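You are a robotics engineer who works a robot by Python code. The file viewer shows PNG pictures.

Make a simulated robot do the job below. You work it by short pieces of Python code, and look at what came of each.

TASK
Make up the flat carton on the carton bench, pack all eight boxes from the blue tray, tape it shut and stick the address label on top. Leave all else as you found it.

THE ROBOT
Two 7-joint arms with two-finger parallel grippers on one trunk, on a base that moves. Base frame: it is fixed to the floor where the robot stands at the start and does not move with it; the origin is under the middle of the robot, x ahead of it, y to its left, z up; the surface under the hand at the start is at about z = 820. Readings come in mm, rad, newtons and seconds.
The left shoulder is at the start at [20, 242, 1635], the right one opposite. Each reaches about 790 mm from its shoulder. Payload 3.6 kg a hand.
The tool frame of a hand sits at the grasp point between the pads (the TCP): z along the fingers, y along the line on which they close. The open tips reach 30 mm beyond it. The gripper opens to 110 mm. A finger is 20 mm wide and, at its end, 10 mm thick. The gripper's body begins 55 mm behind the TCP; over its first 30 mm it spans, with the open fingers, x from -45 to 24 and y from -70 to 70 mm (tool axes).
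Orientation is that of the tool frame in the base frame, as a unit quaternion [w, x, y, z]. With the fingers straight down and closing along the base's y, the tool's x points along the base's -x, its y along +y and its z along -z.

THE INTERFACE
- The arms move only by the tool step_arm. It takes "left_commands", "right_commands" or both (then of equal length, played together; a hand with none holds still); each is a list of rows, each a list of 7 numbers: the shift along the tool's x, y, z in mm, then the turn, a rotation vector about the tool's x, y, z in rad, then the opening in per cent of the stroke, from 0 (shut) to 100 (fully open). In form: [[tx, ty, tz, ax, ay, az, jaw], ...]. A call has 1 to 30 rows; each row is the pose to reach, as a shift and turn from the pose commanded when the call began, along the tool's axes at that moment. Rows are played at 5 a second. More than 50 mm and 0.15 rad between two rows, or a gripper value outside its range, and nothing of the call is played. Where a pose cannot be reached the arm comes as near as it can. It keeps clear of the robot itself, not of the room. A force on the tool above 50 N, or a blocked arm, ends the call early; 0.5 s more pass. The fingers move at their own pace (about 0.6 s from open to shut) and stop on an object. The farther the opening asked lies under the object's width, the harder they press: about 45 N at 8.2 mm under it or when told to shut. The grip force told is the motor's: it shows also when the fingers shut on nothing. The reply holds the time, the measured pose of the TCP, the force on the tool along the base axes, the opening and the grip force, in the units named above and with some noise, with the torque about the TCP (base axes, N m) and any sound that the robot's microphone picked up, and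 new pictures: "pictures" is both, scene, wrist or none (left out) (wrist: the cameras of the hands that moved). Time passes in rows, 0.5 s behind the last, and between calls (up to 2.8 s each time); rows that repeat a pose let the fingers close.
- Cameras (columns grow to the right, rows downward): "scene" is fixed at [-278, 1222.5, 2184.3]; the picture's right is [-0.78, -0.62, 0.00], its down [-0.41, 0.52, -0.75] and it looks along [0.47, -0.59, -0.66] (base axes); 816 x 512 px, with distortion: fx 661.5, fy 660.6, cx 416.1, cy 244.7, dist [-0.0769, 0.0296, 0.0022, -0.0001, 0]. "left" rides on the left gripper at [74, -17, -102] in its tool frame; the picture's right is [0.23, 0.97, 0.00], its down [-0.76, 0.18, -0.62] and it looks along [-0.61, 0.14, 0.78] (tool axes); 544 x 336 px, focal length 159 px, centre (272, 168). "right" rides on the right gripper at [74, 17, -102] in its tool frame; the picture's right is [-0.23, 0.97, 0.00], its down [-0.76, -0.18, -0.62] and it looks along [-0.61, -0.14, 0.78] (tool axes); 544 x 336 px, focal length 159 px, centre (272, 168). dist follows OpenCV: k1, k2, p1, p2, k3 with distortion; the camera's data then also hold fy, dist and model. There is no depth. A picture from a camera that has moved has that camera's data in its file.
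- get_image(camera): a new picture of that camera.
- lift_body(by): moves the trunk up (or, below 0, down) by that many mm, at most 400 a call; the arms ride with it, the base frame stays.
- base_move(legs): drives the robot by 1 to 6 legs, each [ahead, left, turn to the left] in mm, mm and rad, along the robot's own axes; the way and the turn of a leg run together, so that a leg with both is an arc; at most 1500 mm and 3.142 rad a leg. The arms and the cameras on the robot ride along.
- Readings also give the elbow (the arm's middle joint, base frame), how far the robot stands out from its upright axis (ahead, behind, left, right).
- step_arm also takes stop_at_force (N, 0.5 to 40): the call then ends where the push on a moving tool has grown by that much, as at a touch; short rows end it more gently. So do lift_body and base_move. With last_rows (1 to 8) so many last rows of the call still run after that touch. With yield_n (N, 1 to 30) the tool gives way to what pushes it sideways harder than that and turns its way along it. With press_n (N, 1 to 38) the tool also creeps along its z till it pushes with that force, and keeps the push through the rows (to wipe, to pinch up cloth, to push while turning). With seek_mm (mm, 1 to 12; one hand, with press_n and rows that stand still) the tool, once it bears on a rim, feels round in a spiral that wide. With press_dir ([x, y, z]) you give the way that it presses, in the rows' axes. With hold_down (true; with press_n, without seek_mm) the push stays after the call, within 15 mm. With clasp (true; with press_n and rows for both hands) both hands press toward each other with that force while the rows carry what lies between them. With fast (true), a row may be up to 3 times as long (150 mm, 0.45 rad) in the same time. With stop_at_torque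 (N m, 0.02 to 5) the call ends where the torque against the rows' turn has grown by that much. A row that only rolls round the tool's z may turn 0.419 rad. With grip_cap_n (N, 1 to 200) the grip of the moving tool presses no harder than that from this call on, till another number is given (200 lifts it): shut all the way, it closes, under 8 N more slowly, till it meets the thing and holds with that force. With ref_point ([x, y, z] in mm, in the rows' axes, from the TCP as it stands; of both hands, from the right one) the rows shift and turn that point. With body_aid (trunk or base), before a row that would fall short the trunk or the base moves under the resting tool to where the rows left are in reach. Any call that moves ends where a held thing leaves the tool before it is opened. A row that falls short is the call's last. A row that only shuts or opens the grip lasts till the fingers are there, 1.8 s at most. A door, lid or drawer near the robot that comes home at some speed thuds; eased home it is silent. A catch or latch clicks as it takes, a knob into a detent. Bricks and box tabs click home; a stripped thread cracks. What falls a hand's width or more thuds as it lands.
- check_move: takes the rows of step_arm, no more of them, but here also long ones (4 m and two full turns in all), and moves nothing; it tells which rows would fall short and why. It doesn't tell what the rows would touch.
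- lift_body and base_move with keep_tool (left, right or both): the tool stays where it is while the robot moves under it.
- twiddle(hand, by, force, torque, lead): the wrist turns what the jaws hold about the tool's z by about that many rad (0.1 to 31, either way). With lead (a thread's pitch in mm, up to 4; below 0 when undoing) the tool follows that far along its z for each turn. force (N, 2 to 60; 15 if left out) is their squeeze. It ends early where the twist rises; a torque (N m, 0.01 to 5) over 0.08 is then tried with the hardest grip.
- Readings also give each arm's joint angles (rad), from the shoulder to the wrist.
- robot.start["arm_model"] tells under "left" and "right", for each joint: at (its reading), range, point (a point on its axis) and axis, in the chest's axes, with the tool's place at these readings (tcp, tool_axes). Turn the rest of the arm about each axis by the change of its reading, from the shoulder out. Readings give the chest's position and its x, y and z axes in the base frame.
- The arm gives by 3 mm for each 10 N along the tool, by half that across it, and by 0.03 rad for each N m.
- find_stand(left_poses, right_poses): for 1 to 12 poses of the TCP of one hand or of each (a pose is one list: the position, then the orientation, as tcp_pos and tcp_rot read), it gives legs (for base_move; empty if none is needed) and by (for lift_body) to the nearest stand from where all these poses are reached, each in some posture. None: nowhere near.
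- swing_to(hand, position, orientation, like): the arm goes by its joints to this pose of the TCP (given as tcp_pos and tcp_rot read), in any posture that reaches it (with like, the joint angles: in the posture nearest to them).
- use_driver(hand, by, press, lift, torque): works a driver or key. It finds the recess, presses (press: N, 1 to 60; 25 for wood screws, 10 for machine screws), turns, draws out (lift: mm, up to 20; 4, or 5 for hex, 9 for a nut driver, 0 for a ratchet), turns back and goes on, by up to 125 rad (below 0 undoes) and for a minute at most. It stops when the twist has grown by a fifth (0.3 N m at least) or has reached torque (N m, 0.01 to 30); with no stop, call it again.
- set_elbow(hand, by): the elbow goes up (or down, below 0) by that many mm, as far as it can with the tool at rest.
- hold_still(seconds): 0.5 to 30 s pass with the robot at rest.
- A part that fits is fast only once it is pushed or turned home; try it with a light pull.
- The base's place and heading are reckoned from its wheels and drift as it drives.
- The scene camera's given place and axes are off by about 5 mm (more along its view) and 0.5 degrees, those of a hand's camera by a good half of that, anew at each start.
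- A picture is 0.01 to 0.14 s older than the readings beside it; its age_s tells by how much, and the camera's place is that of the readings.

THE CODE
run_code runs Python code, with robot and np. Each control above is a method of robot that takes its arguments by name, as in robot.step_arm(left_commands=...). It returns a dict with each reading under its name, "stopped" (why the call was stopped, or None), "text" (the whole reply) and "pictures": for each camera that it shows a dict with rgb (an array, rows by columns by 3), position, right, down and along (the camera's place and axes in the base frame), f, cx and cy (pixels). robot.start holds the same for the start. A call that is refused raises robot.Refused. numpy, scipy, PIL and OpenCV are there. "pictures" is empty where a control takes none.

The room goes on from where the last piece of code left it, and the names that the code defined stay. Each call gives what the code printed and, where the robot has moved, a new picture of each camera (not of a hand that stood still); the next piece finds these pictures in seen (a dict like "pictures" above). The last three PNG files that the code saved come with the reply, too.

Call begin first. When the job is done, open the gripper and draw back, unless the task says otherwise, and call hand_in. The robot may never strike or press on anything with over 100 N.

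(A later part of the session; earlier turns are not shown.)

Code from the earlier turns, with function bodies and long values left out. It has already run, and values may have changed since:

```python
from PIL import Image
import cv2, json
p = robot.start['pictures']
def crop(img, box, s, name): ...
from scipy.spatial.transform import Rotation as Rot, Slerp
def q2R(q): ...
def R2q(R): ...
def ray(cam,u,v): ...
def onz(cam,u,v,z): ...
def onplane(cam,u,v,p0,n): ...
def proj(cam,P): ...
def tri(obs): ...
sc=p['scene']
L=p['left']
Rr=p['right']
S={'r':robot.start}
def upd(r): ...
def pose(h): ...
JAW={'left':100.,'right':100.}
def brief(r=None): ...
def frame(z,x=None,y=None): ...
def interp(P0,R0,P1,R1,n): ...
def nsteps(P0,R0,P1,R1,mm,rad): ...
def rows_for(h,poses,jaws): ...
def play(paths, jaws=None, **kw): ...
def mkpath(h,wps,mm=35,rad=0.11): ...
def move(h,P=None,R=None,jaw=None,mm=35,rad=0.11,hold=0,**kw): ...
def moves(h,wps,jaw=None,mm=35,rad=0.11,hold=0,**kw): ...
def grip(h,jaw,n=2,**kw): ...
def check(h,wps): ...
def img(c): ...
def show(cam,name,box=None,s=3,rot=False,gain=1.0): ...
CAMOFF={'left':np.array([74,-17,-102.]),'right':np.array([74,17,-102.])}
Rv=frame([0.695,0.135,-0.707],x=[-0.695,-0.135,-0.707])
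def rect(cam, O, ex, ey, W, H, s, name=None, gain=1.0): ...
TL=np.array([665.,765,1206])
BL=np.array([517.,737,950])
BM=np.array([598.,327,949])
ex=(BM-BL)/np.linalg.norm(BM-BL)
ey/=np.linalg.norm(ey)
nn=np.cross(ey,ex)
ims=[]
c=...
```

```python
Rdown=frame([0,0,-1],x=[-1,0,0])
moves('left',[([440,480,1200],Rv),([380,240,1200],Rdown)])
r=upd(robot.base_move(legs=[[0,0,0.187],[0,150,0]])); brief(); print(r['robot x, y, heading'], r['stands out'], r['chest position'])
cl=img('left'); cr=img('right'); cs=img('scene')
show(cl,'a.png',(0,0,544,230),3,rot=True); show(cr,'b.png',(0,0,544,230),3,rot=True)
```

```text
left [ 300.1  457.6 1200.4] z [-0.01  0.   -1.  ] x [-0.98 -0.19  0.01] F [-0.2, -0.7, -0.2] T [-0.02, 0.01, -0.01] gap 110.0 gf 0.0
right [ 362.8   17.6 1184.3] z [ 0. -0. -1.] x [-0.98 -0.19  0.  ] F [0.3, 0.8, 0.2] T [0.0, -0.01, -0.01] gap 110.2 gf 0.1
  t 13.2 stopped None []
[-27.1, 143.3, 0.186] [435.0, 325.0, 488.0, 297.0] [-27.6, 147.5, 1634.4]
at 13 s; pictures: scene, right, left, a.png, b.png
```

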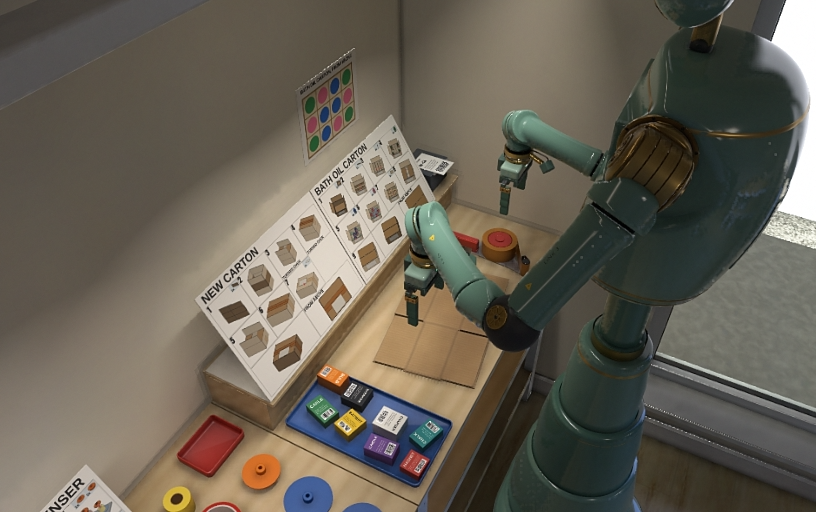

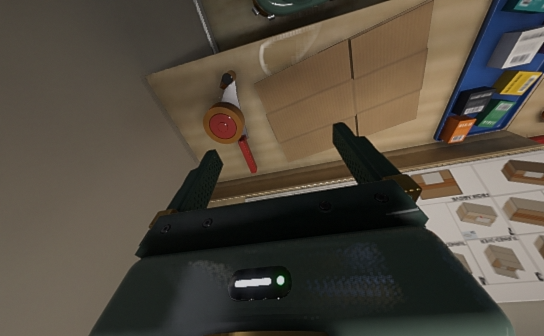

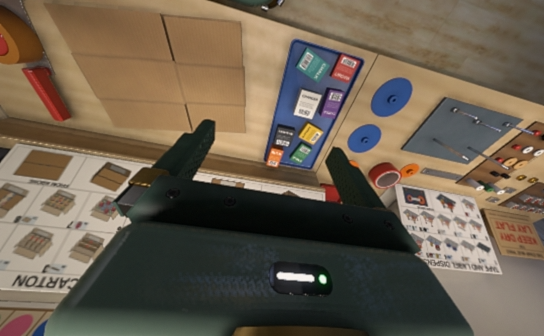

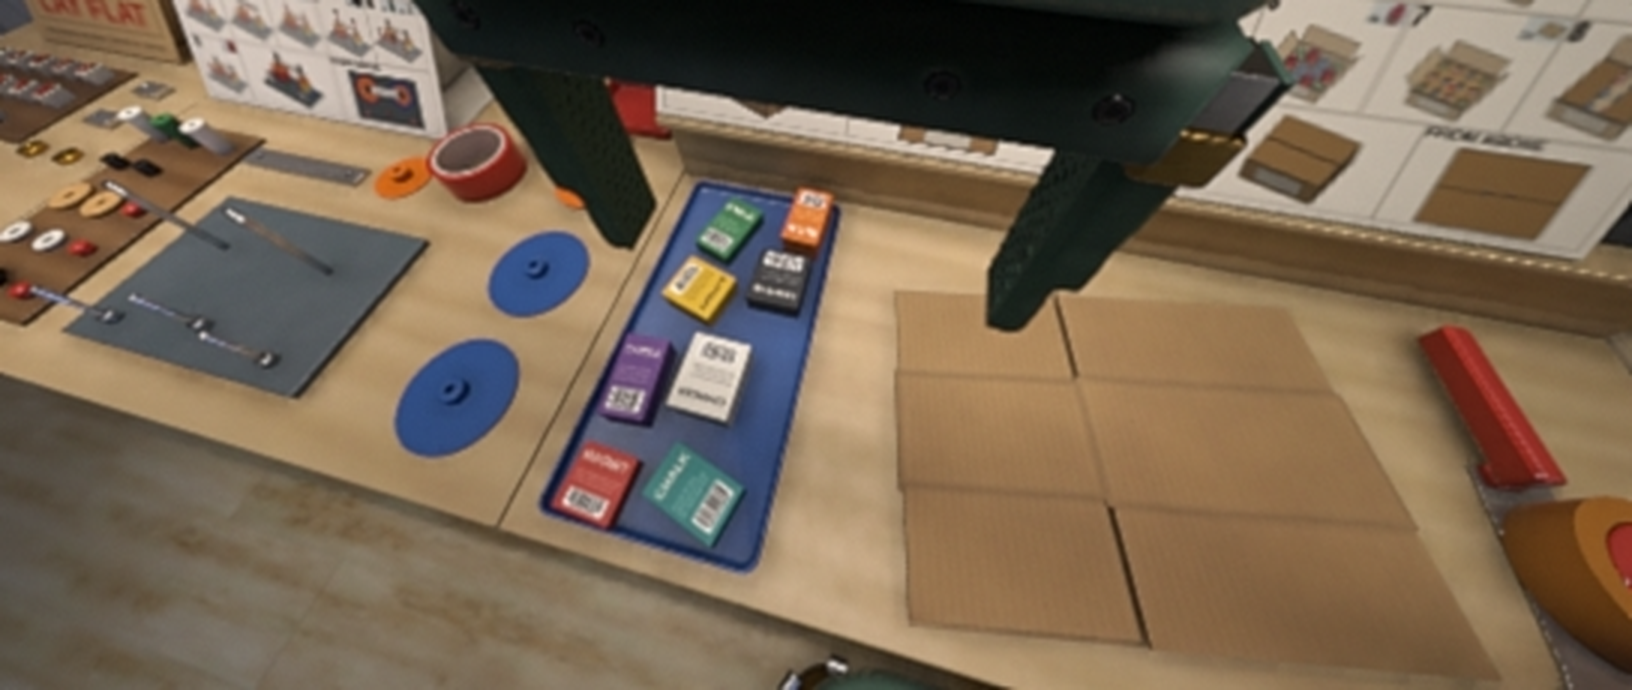

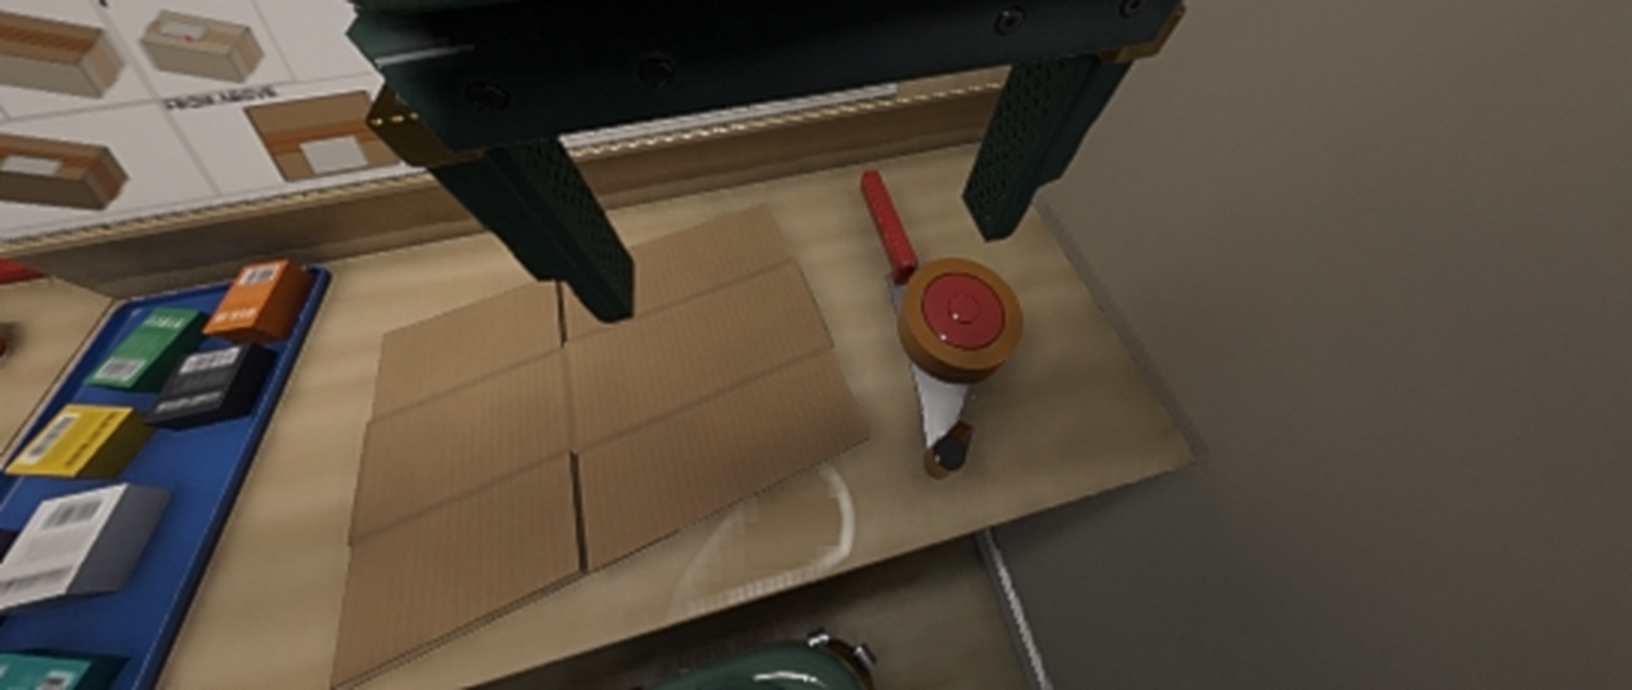

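```python
TH=0.187
RB=Rot.from_euler('z',TH).as_matrix()   # bench->base
def toB(v): return RB.T@np.array(v,float)
def camB(c):
    d=dict(c)
    for k in ('position','right','down','along'): d[k]=toB(c[k])
    return d
def pose(h):
    r=S['r']; return toB(r[h+'_tcp_pos']), RB.T@q2R(r[h+'_tcp_rot'])
def force(h,r=None): return toB((r or S['r'])[h+'_ft_force'])
def torque(h,r=None): return toB((r or S['r'])[h+'_torque'])
def img(c): return camB(robot.get_image(camera=c)['pictures'][c])
def brief(hs=('left','right')):
    r=S['r']
    if isinstance(hs,str): hs=(hs,)
    for h in hs:
        P,R=pose(h)
        print(h,P.round(1),'z',R[:,2].round(2),'x',R[:,0].round(2),'F',force(h).round(1),'T',torque(h).round(2),'gap',r[h+'_finger_gap'],'gf',r[h+'_gripper_force'],'elb',toB(r[h+'_elbow']).round(0))
    extra=[l for l in r['text'].split('\n') if not l.startswith(('left_','right_','time_s','trunk travel','robot x','stands out','chest ','left joints allow','right joints allow'))]
    print('  t',r['time_s'],'stopped',r['stopped'],extra,'chest',toB(r['chest position']).round(0))
def pq(P,R): return [*map(float,RB@np.array(P,float))],R2q(RB@R)
def swing(h,P,R,like=None):
    a,b=pq(P,R)
    kw={} if like is None else {'like':list(map(float,like))}
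    return upd(robot.swing_to(hand=h,position=a,orientation=b,**kw))
def top(cam,u0,u1,w0,w1,z,s,name=None,gain=1.0,grid=50):
    # top view: up = +u, left = +w
    a=rect(cam,[u1,w1,z],[0,-1,0],[-1,0,0],w1-w0,u1-u0,s,None,gain).copy()
    if grid:
        for u in range(int(np.ceil(u0/grid))*grid,int(u1)+1,grid):
            y=int((u1-u)*s); cv2.line(a,(0,y),(12,y),(0,255,255),1); cv2.putText(a,str(u),(14,y+4),0,0.45,(0,255,255),1)
            for w in range(int(np.ceil(w0/grid))*grid,int(w1)+1,grid):
                x=int((w1-w)*s); cv2.drawMarker(a,(x,y),(0,255,255),cv2.MARKER_CROSS,7,1)
        for w in range(int(np.ceil(w0/grid))*grid,int(w1)+1,grid):
            x=int((w1-w)*s); cv2.putText(a,str(w),(x-14,14),0,0.45,(0,255,255),1)
    if name: Image.fromarray(a).save(name)
    return a
p0s={k:camB(v) for k,v in p.items()}
Rdown=frame([0,0,-1],x=[-1,0,0])
def tilt(a,yaw=0):  # fingers leaning forward (+u) by a rad, then yawed
    return Rot.from_euler('z',yaw).as_matrix()@Rot.from_euler('y',-a).as_matrix()@Rdown
top(p0s['scene'],240,700,-400,700,824,1.4,'c.png')
r=upd(robot.lift_body(by=-200)); brief()
```

```text
left [ 380.4  390.6 1000.3] z [-0.01  0.01 -1.  ] x [-1.   -0.    0.01] F [-0.5 -0.4  0.4] T [ 0.01 -0.03  0.02] gap 110.0 gf 0.0 elb [ 164.  579. 1234.]
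right [359.8 -53.2 984.4] z [ 0.  0. -1.] x [-1. -0.  0.] F [ 0.3  0.1 -0.5] T [0.01 0.02 0.04] gap 110.2 gf 0.0 elb [  74.  -66. 1129.]
  t 16.2 stopped None [] chest [   6.  148. 1438.]
at 16 s; pictures: scene, right, left, c.png
```

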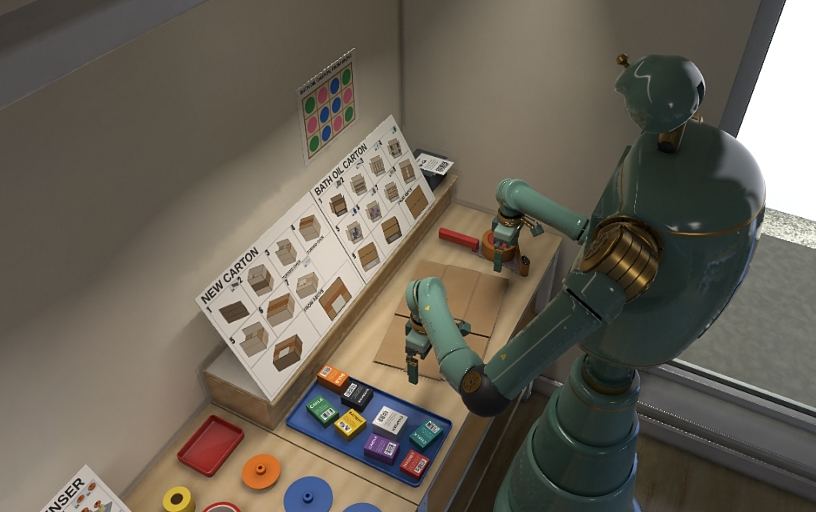

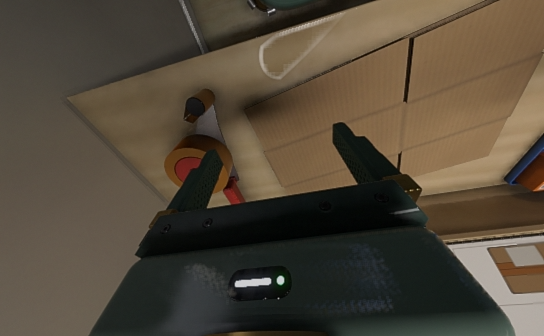

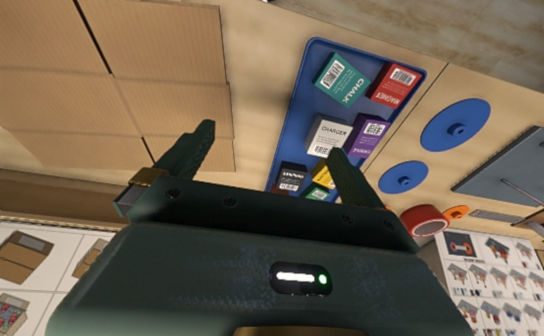

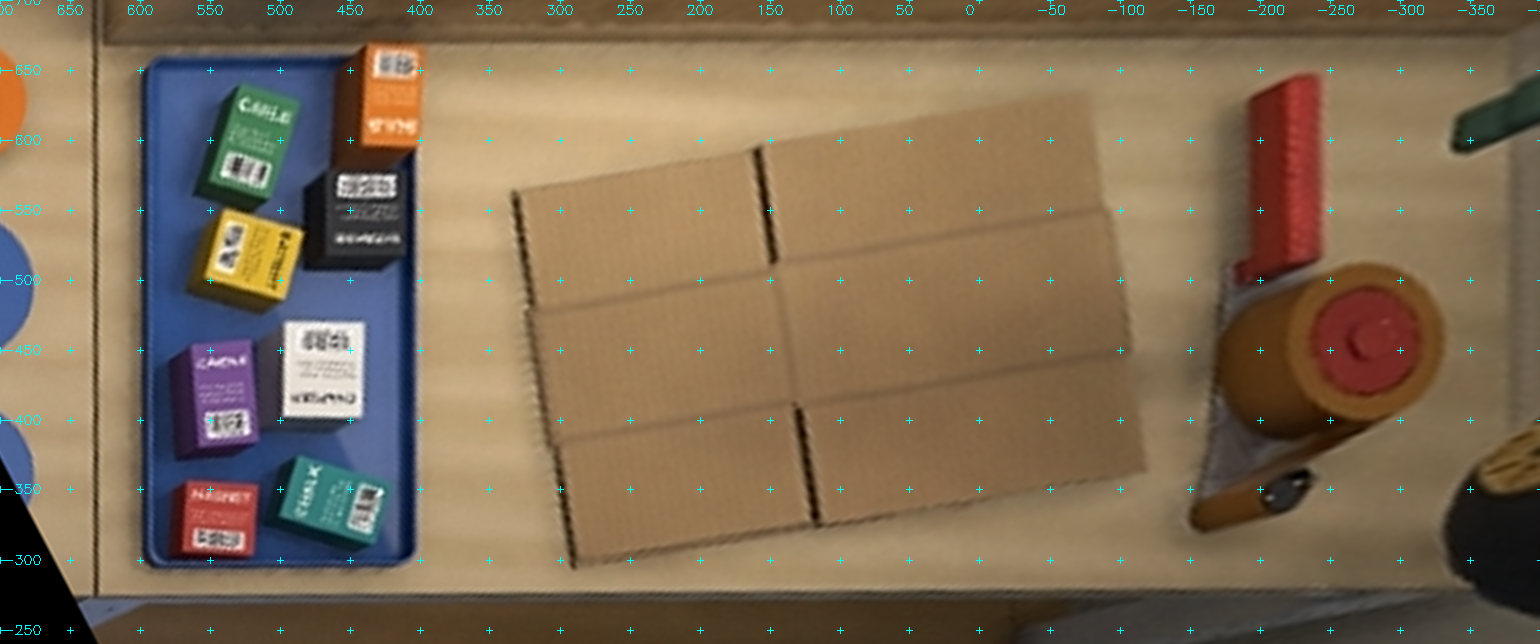

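```python
def look(h,campos,R,**kw):
    return move(h,np.array(campos,float)-R@CAMOFF[h],R,hold=1,**kw)
r=upd(robot.lift_body(by=-60))if False else None
Rl=tilt(-0.25)
print(check('right',[(np.array([400,-190,1060.])-Rl@CAMOFF['right'],Rl)]))
look('right',[400,-190,1060],Rl); brief('right')
g1=img('right'); top(g1,280,680,-330,-100,850,3.2,'a.png')
look('right',[330,-170,1030],tilt(-0.1)); brief('right')
g2=img('right'); show(g2,'b.png',(120,0,400,200),5,rot=True)
show(g1,'c.png',(120,0,400,200),5,rot=True)
```

```text
every row is in reach
right [ 446.4 -206.6  942. ] z [-0.25  0.   -0.97] x [-0.97 -0.    0.25] F [0.4 0.5 0.4] T [ 0.   -0.04 -0.02] gap 110.2 gf 0.1 elb [ 217. -159. 1199.]
  t 18.0 stopped None [] chest [   6.  149. 1438.]
right [ 394.6 -185.2  920.1] z [-0.1  -0.   -0.99] x [-0.99 -0.    0.1 ] F [-0.1 -0.9 -0.3] T [ 0.02 -0.01 -0.01] gap 110.2 gf 0.1 elb [ 126. -156. 1142.]
  t 19.1 stopped None [] chest [   8.  150. 1434.]
at 19 s; pictures: scene, right, a.png, b.png, c.png
```

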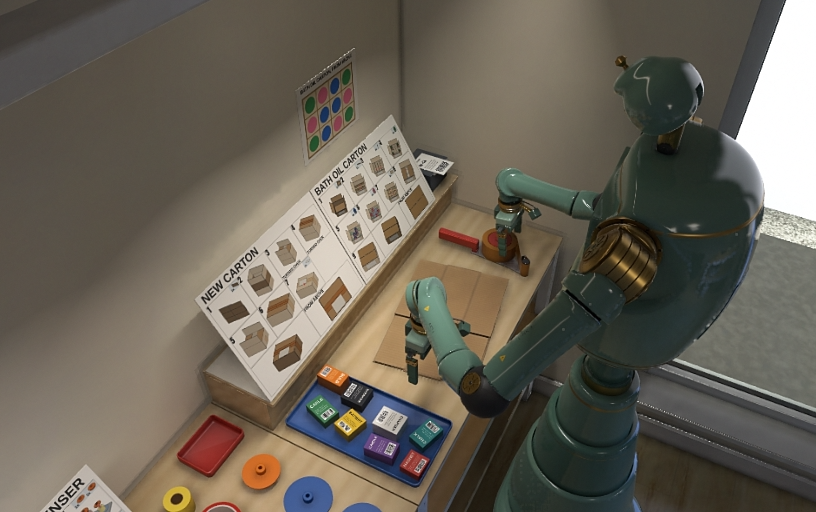

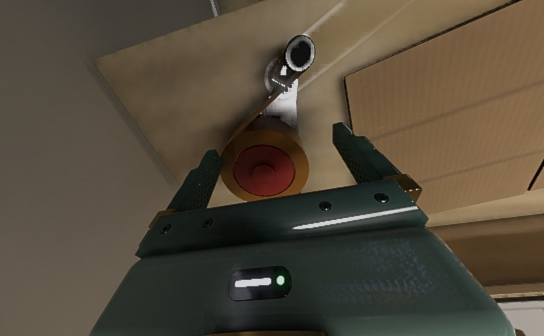

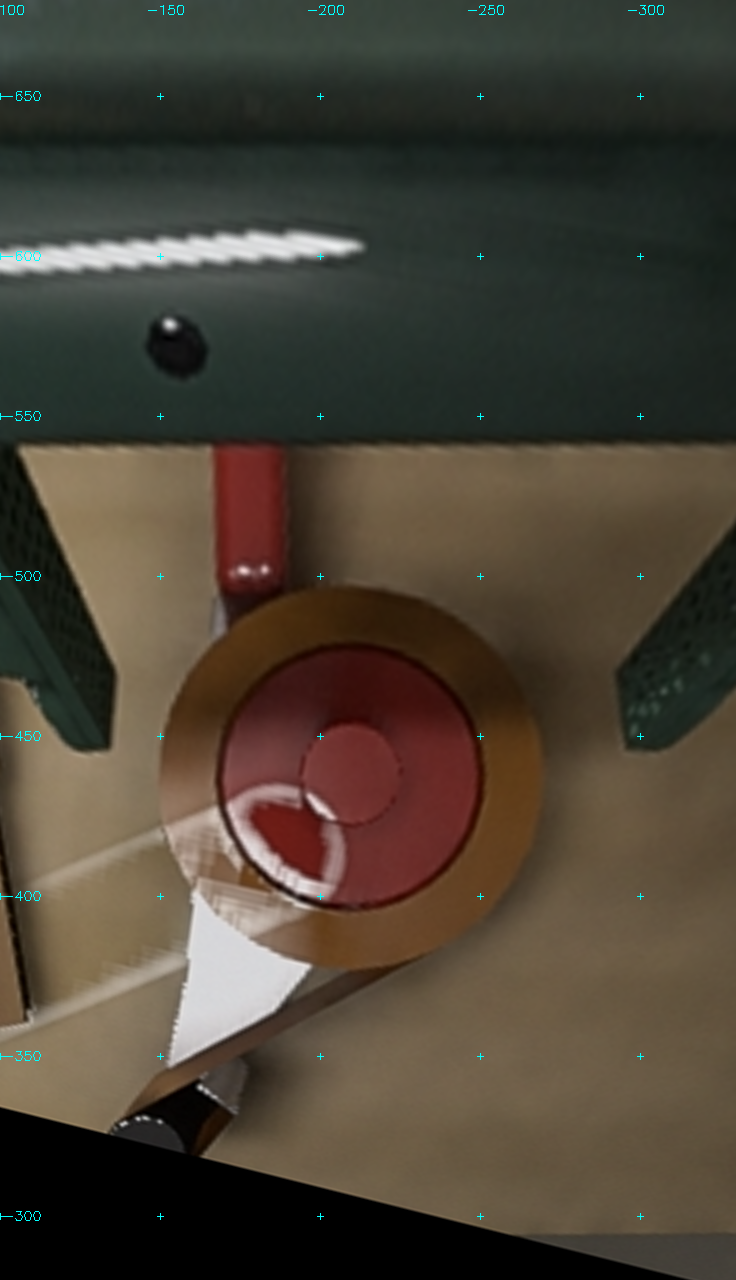

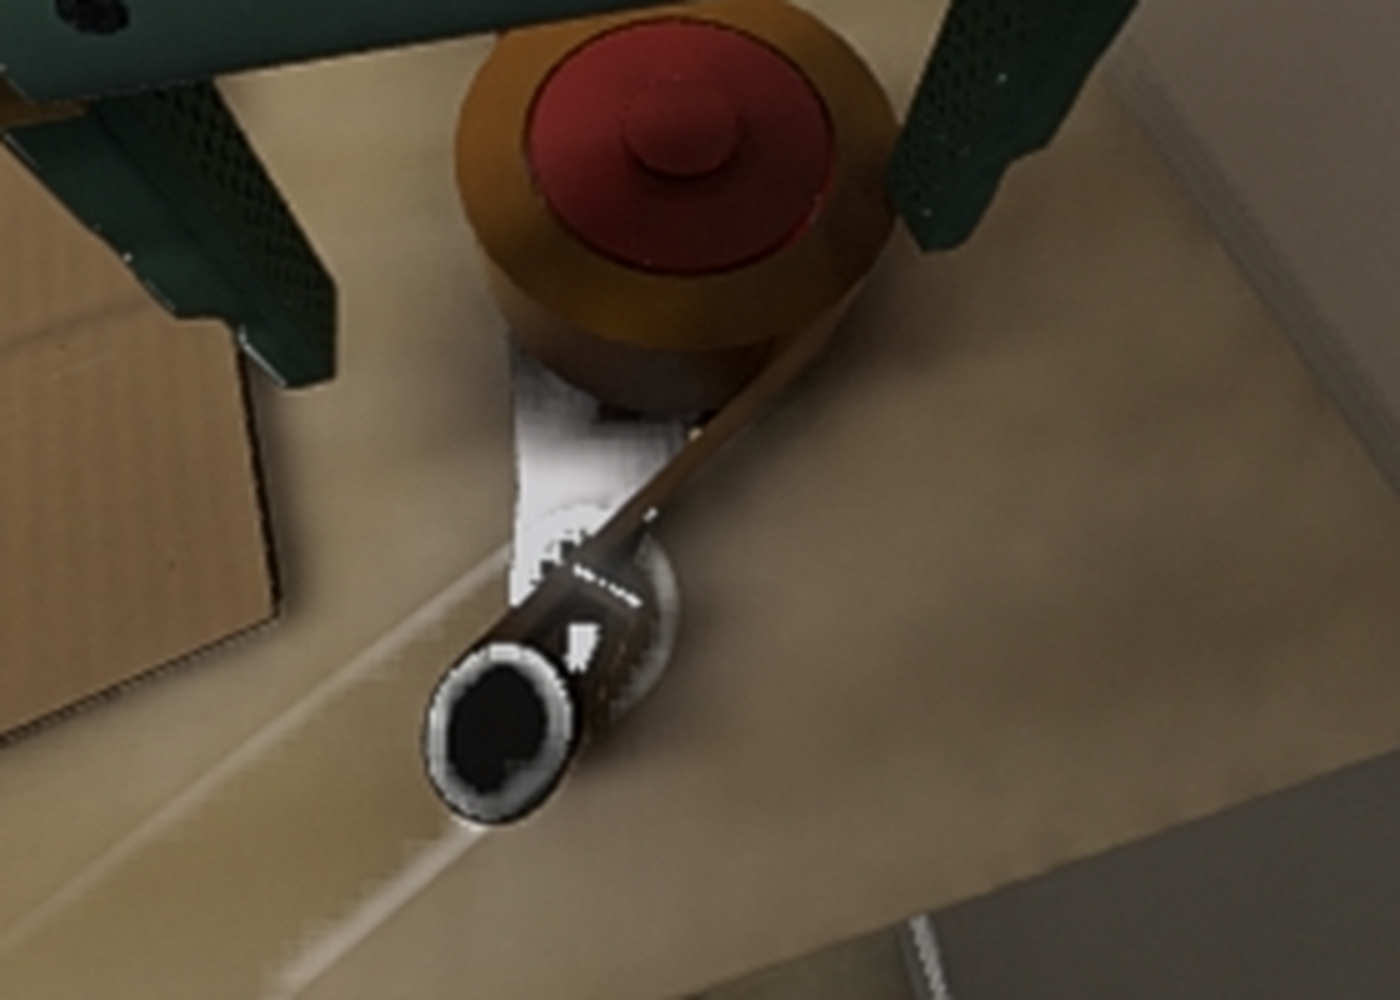

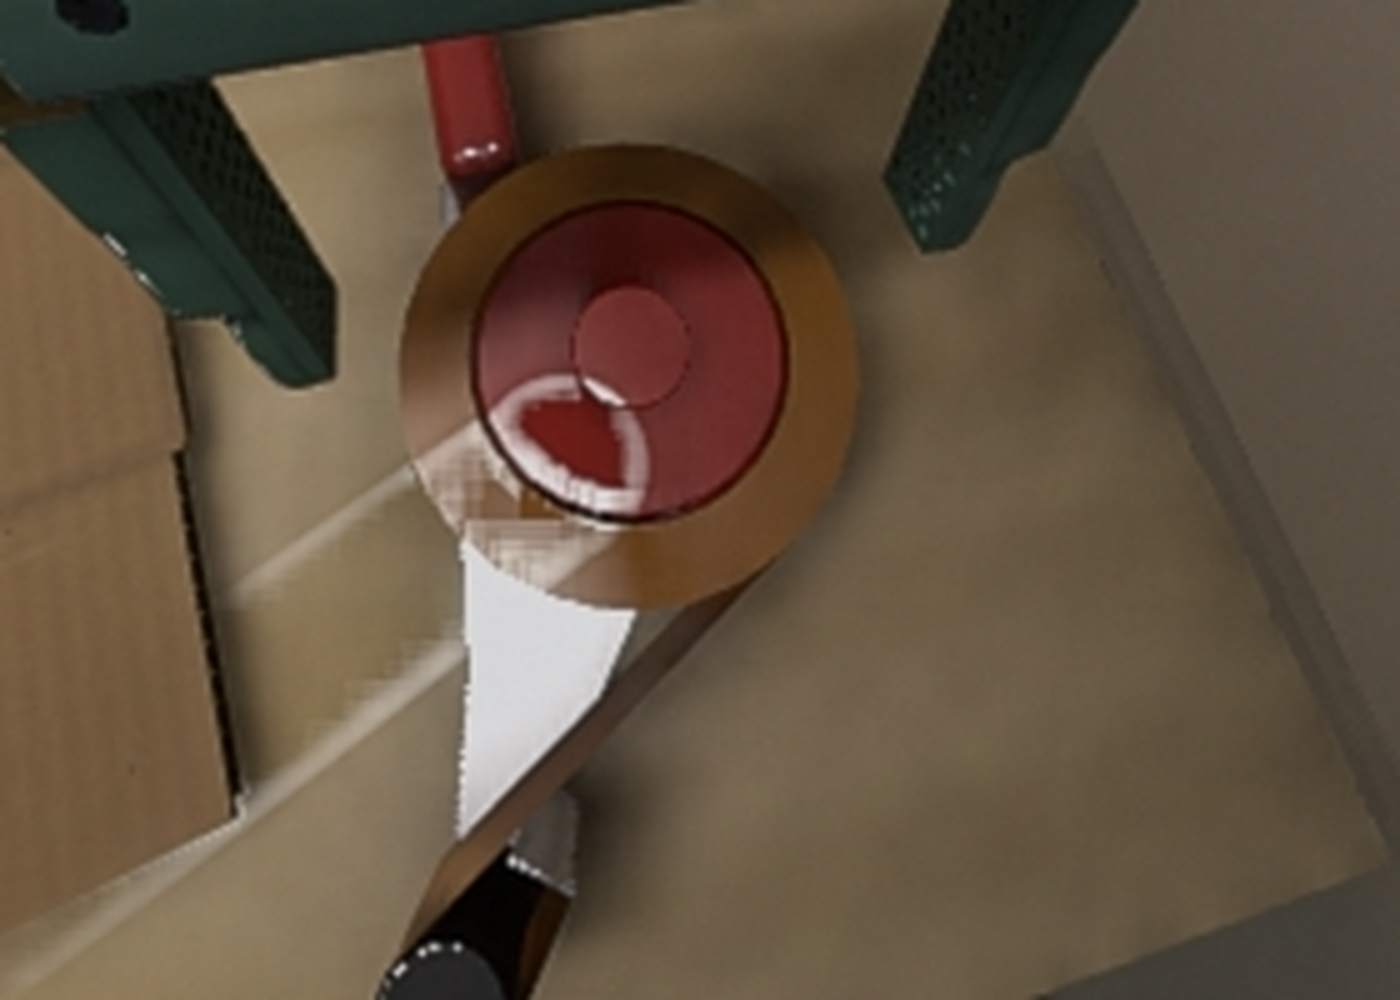

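```python
move('right',[380,-120,1050],Rdown)
Rl=tilt(np.radians(62),-0.6)
cp=np.array([215,290,885.]); P=cp-Rl@CAMOFF['left']; print(P)
print(check('left',[(P+[0,0,80],Rl),(P,Rl)]))
```

```text
[327.602 233.562 902.452]
every row is in reach
at 21 s; pictures: scene, right
```

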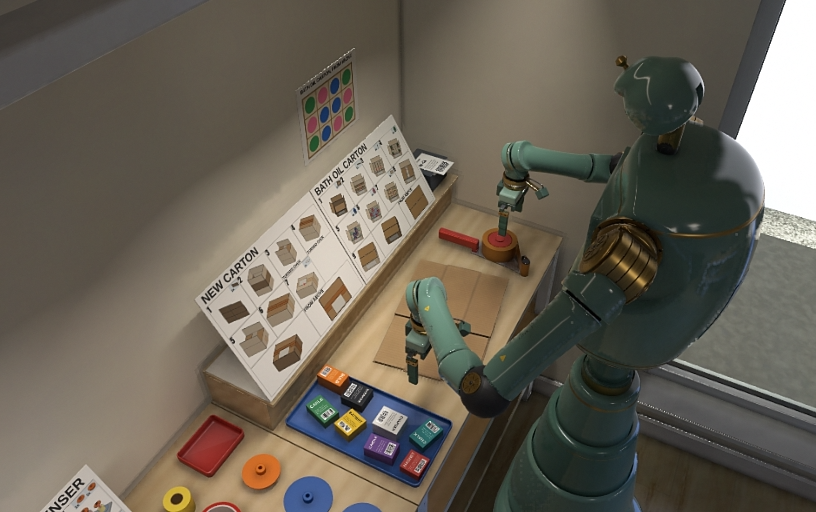

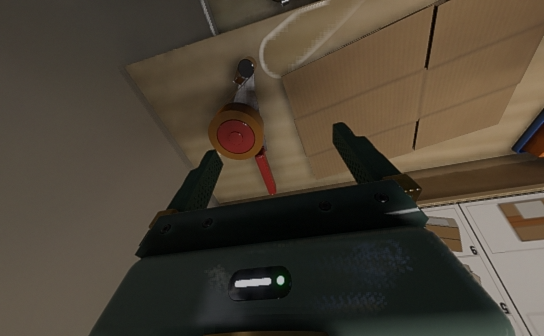

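```python
moves('left',[(P+[0,0,90],Rl),(P,Rl)],hold=1); brief('left')
e1=img('left'); show(e1,'a.png',(60,0,460,170),4,rot=True)
```

```text
left [325.2 233.2 902.5] z [ 0.73 -0.5  -0.47] x [-0.39  0.26 -0.88] F [-0.5 -0.6 -0.1] T [0.   0.02 0.02] gap 110.0 gf 0.0 elb [  -0.  491. 1141.]
  t 24.6 stopped None [] chest [   6.  148. 1436.]
at 25 s; pictures: scene, left, a.png
```

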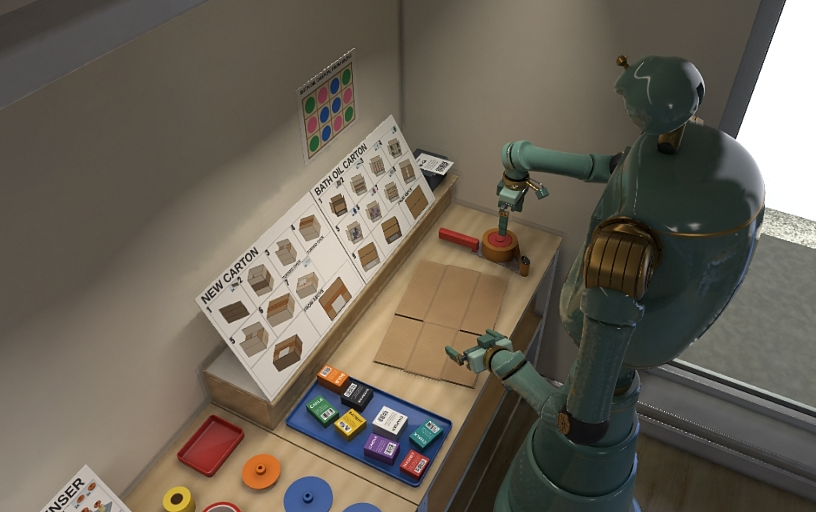

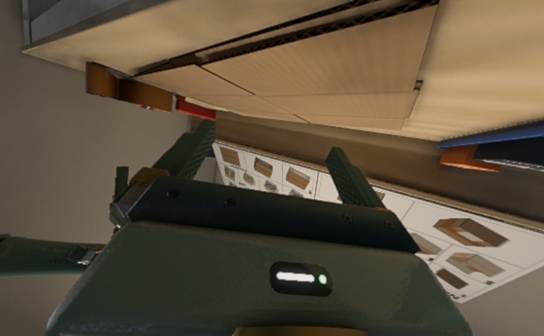

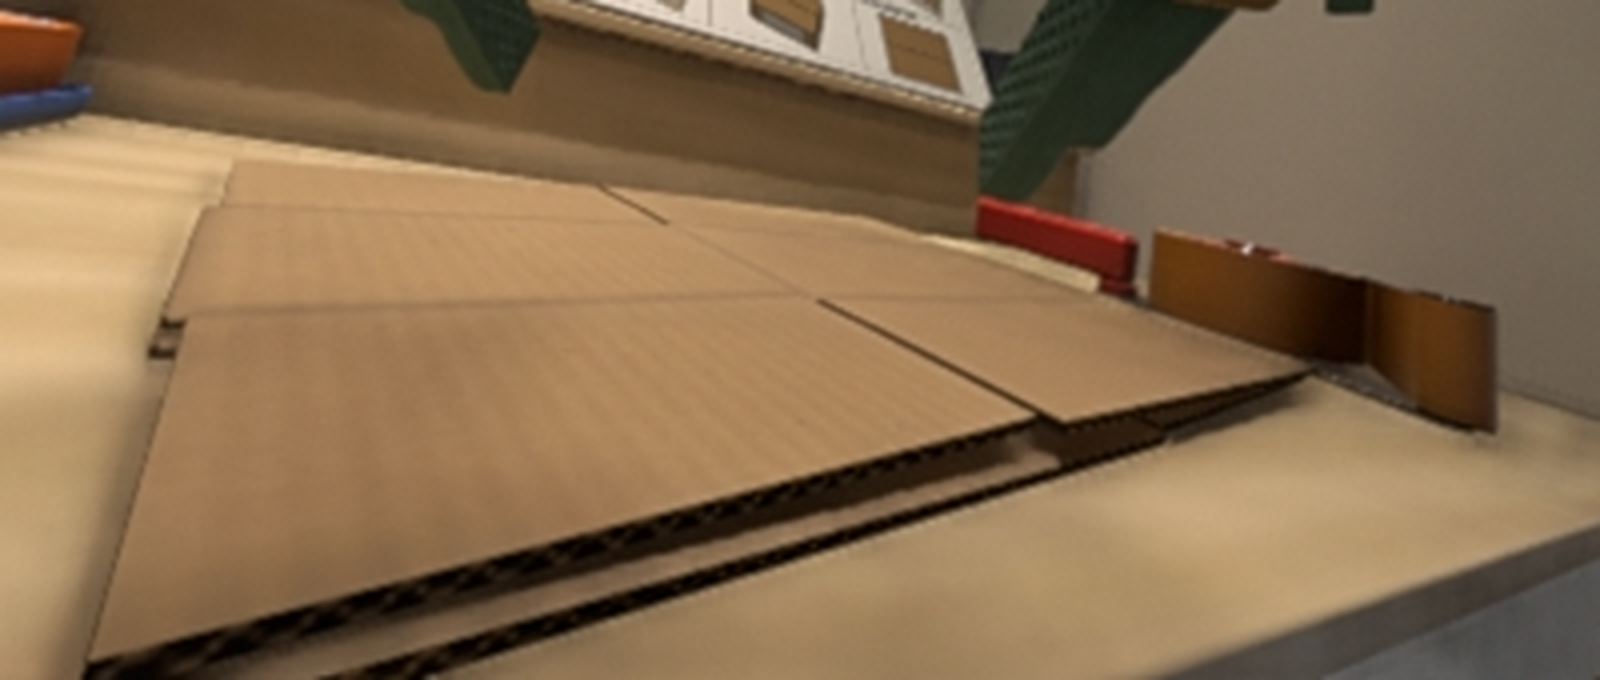

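```python
P,R=pose('left')
move('left',P+[0,30,110],Rl)
look('left',[380,110,1180],tilt(-0.1)); brief('left')
t1=img('left'); top(t1,260,680,-160,380,830,2.6,'a.png')
move('left',[330,345,900],Rdown,jaw=0)
r=move('left',[330,352,835],Rdown,mm=4,stop_at_force=3); brief('left')
print('tip z',pose('left')[0][2]-30)
move('left',[330,352,900])
```

```text
left [ 443.8  125.4 1069.2] z [-0.1   0.01 -0.99] x [-0.99 -0.    0.1 ] F [-0.6  0.1 -0.8] T [0.   0.01 0.01] gap 110.0 gf 0.1 elb [ 249.  319. 1230.]
  t 28.9 stopped None [] chest [   6.  150. 1435.]
STOPPED: stopped in row 15 (left hand): the force on the tool changed by as much as was asked; the commanded pose now lies on the row's line, as far along as the tool got
left [328.  350.6 850.3] z [ 0. -0. -1.] x [-1. -0. -0.] F [-1.3 -0.3  2.4] T [-0.    0.04  0.03] gap 0.0 gf 34.7 elb [ 105.  499. 1151.]
  t 34.6 stopped stopped in row 15 (left hand): the force on the tool changed by as much as was asked; the commanded pose now lies on the row's line, as far along as the tool got ["stopped in row 15 (left hand): the force on the tool changed by as much as was asked; the commanded pose now lies on the row's line, as far along as the tool got"] chest [   6.  149. 1435.]
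tip z 820.3
at 35 s; pictures: scene, left, a.png
```

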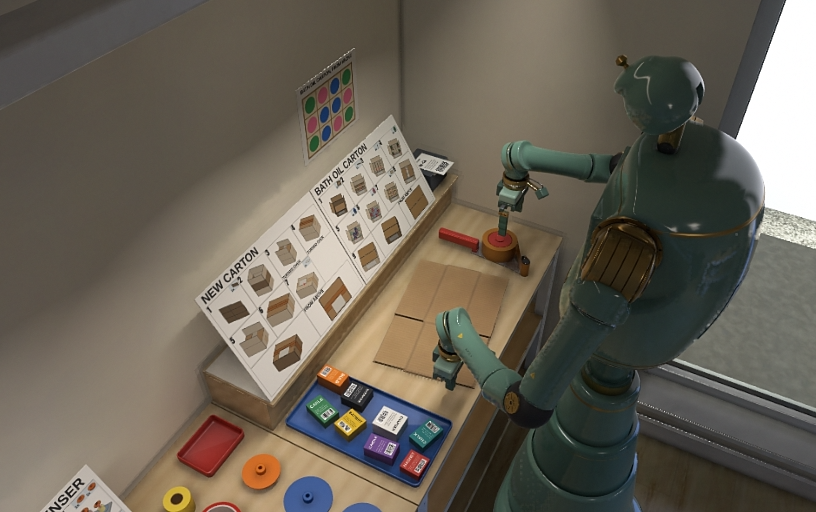

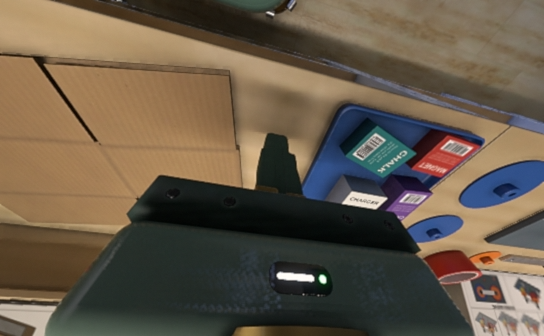

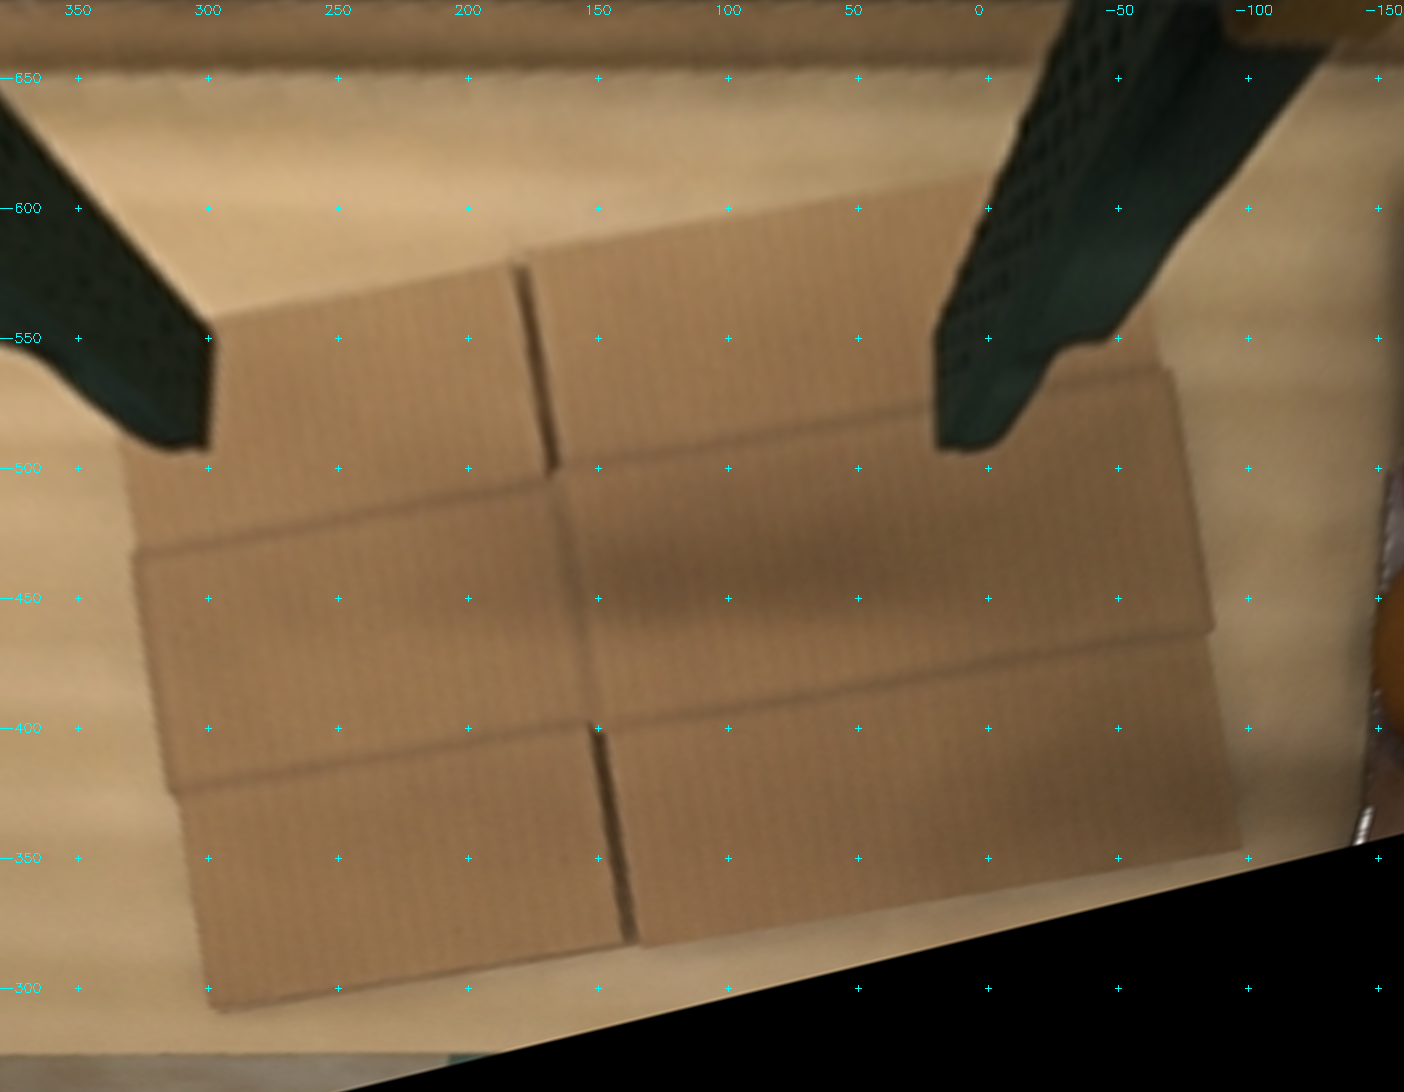

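```python
def unrot(box,s,x,y):  # pixel in rotated crop -> original pixel
    return box[2]-x/s-0.5, box[3]-y/s-0.5
def fromtop(cam,u0,u1,w0,w1,z,s,x,y):
    return tuple(proj(cam,[u1-y/s,w1-x/s,z])[0])
ft=lambda x,y:(t1,*fromtop(t1,260,680,-160,380,830,2.6,x,y))
fe=lambda x,y:(e1,*unrot((60,0,460,170),4,x,y))
pts={'near-left flap':[ft(208,1003),fe(88,662)],'A near':[ft(170,795),fe(163,320)],'A far':[ft(131,551),fe(205,208)],
'slot near out(short)':[ft(624,943),fe(1035,412)],'slot near out(long)':[ft(640,946),fe(1067,422)],'slot near in':[ft(597,727),fe(820,299)],
'slot far in':[ft(552,474),fe(665,222)],'slot far out':[ft(520,262),fe(602,185)],'near-right flap':[ft(1243,848),fe(1312,370)],'C near':[ft(1214,630),fe(1125,300)]}
for k,v in pts.items(): print(k,*tri(v))
c=camB(seen['left']); show(c,'a.png',(0,20,300,230),5,rot=True)
```

```text
near-left flap [293.684 300.719 827.945] [0.4, 0.4]
A near [374.181 316.927 826.628] [0.3, 0.3]
A far [469.363 332.741 824.889] [0.1, 0.1]
slot near out(short) [319.075 140.613 832.891] [1.5, 1.5]
slot near out(long) [316.827 133.884 831.939] [0.4, 0.4]
slot near in [399.791 149.518 831.553] [0.8, 0.8]
slot far in [497.704 168.179 831.283] [0.8, 0.8]
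slot far out [577.389 178.71  832.603] [0.8, 0.8]
near-right flap [356.123 -97.429 828.705] [2.6, 2.6]
C near [437.737 -86.254 830.973] [0.2, 0.2]
at 35 s; pictures: a.png
```

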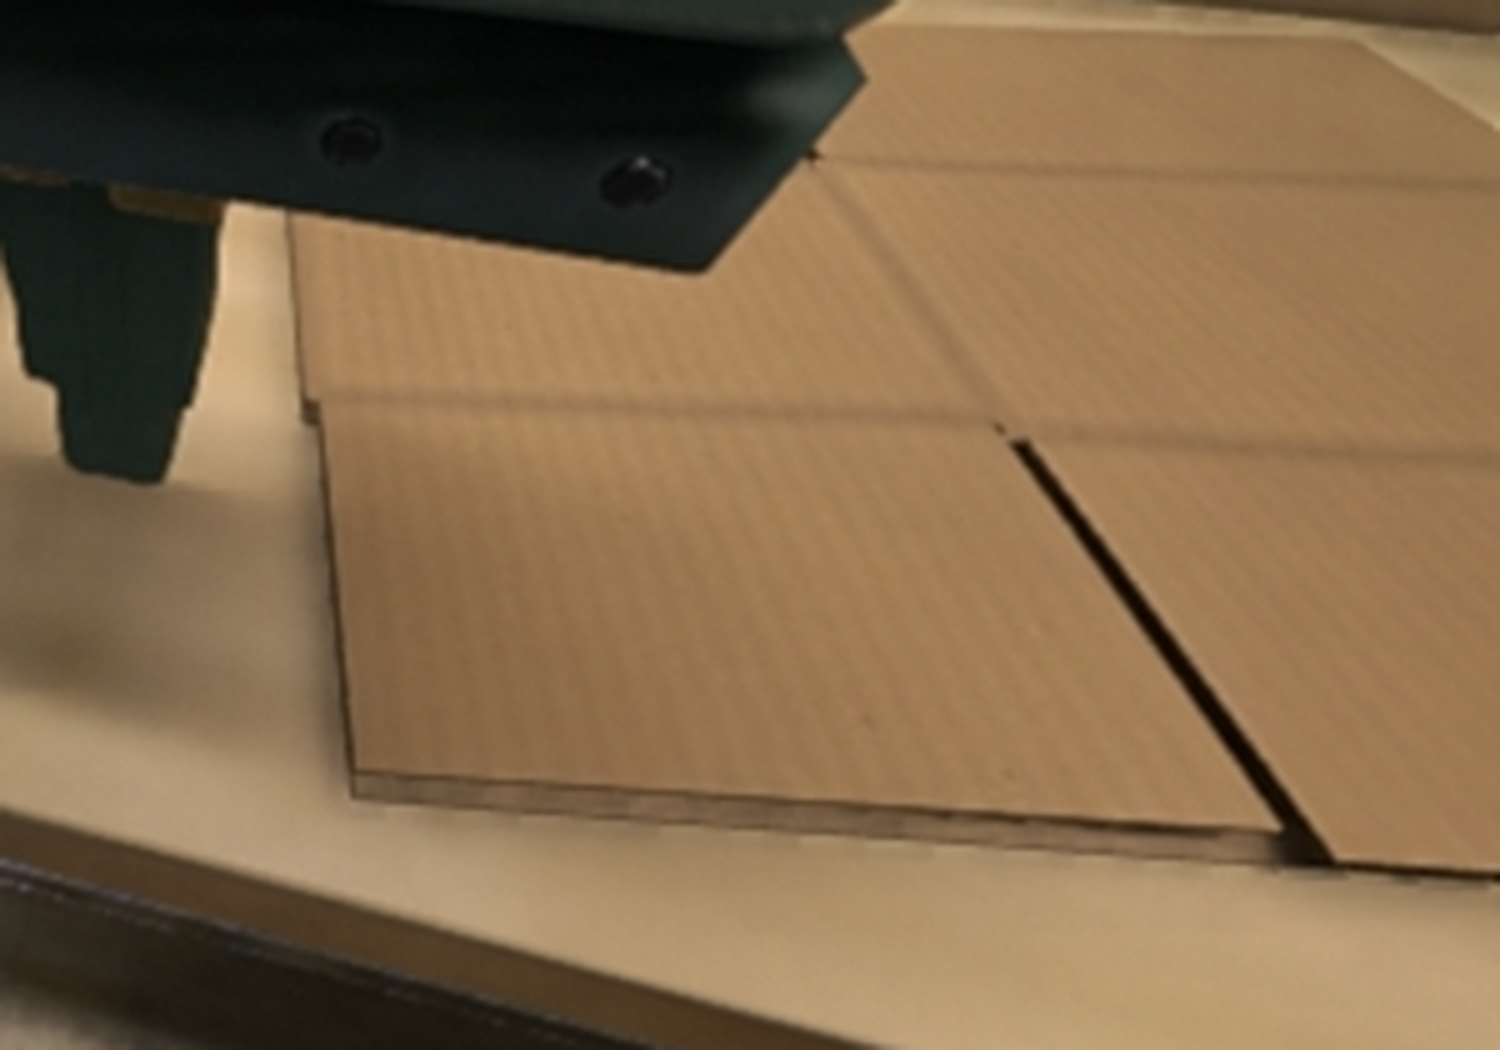

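```python
def move2(Pl=None,Rl=None,Pr=None,Rr=None,mm=35,rad=0.11,hold=0,n=None,**kw):
    a=pose('left');b=pose('right')
    Pl=a[0] if Pl is None else np.array(Pl,float); Rl=a[1] if Rl is None else Rl
    Pr=b[0] if Pr is None else np.array(Pr,float); Rr=b[1] if Rr is None else Rr
    n=max(n or 1,nsteps(*a,Pl,Rl,mm,rad),nsteps(*b,Pr,Rr,mm,rad))
    pl=interp(*a,Pl,Rl,n); pr=interp(*b,Pr,Rr,n)
    return play({'left':pl+[pl[-1]]*hold,'right':pr+[pr[-1]]*hold},**kw)
Z=np.array([0,0,1.])
el=np.array([0.1556,-0.988,0]); el/=np.linalg.norm(el); eh=np.array([-el[1],el[0],0])
A=np.array([421.8,324.8,0]); C=np.array([486.1,-78.6,0])
RL=frame(-Z,x=-el); RR=frame(-Z,x=el)
PL=A-el*20+Z*852; PR=C+el*22+Z*852
print(check('left',[(PL+Z*80,RL),(PL,RL)])); print(check('right',[(PR+Z*80,RR),(PR,RR)]))
JAW['left']=JAW['right']=45
move('left',[340,345,960])
move2(PL+Z*110,RL,PR+Z*110,RR)
r=upd(robot.lift_body(by=-60))
move2(PL+Z*30,RL,PR+Z*30,RR,hold=1); brief()
cl=img('left');cr=img('right'); show(cl,'a.png',(100,40,440,220),4,rot=True); show(cr,'b.png',(100,40,440,220),4,rot=True)
```

```text
every row is in reach
right hand would fall short: row 2 (row 2: the arm is stretched; short by 5.0 mm and 0.0 rad; the last pose is in reach with the trunk moved by -100.0 mm; with body_aid the robot looks for a place from which the rows are in reach)
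left [416.3 343.9 882.3] z [ 0.  0. -1.] x [-0.15  0.99  0.  ] F [ 0.2 -0.9  0.9] T [-0.   -0.01 -0.01] gap 48.9 gf 0.0 elb [ 197.  516. 1141.]
right [ 489.1 -101.   881.1] z [-0.  0. -1.] x [ 0.16 -0.99 -0.  ] F [ 0.  -1.   1.3] T [-0.01 -0.03  0.01] gap 49.8 gf 0.0 elb [ 223. -183. 1146.]
  t 41.9 stopped None [] chest [  13.  149. 1377.]
at 42 s; pictures: scene, right, left, a.png, b.png
```

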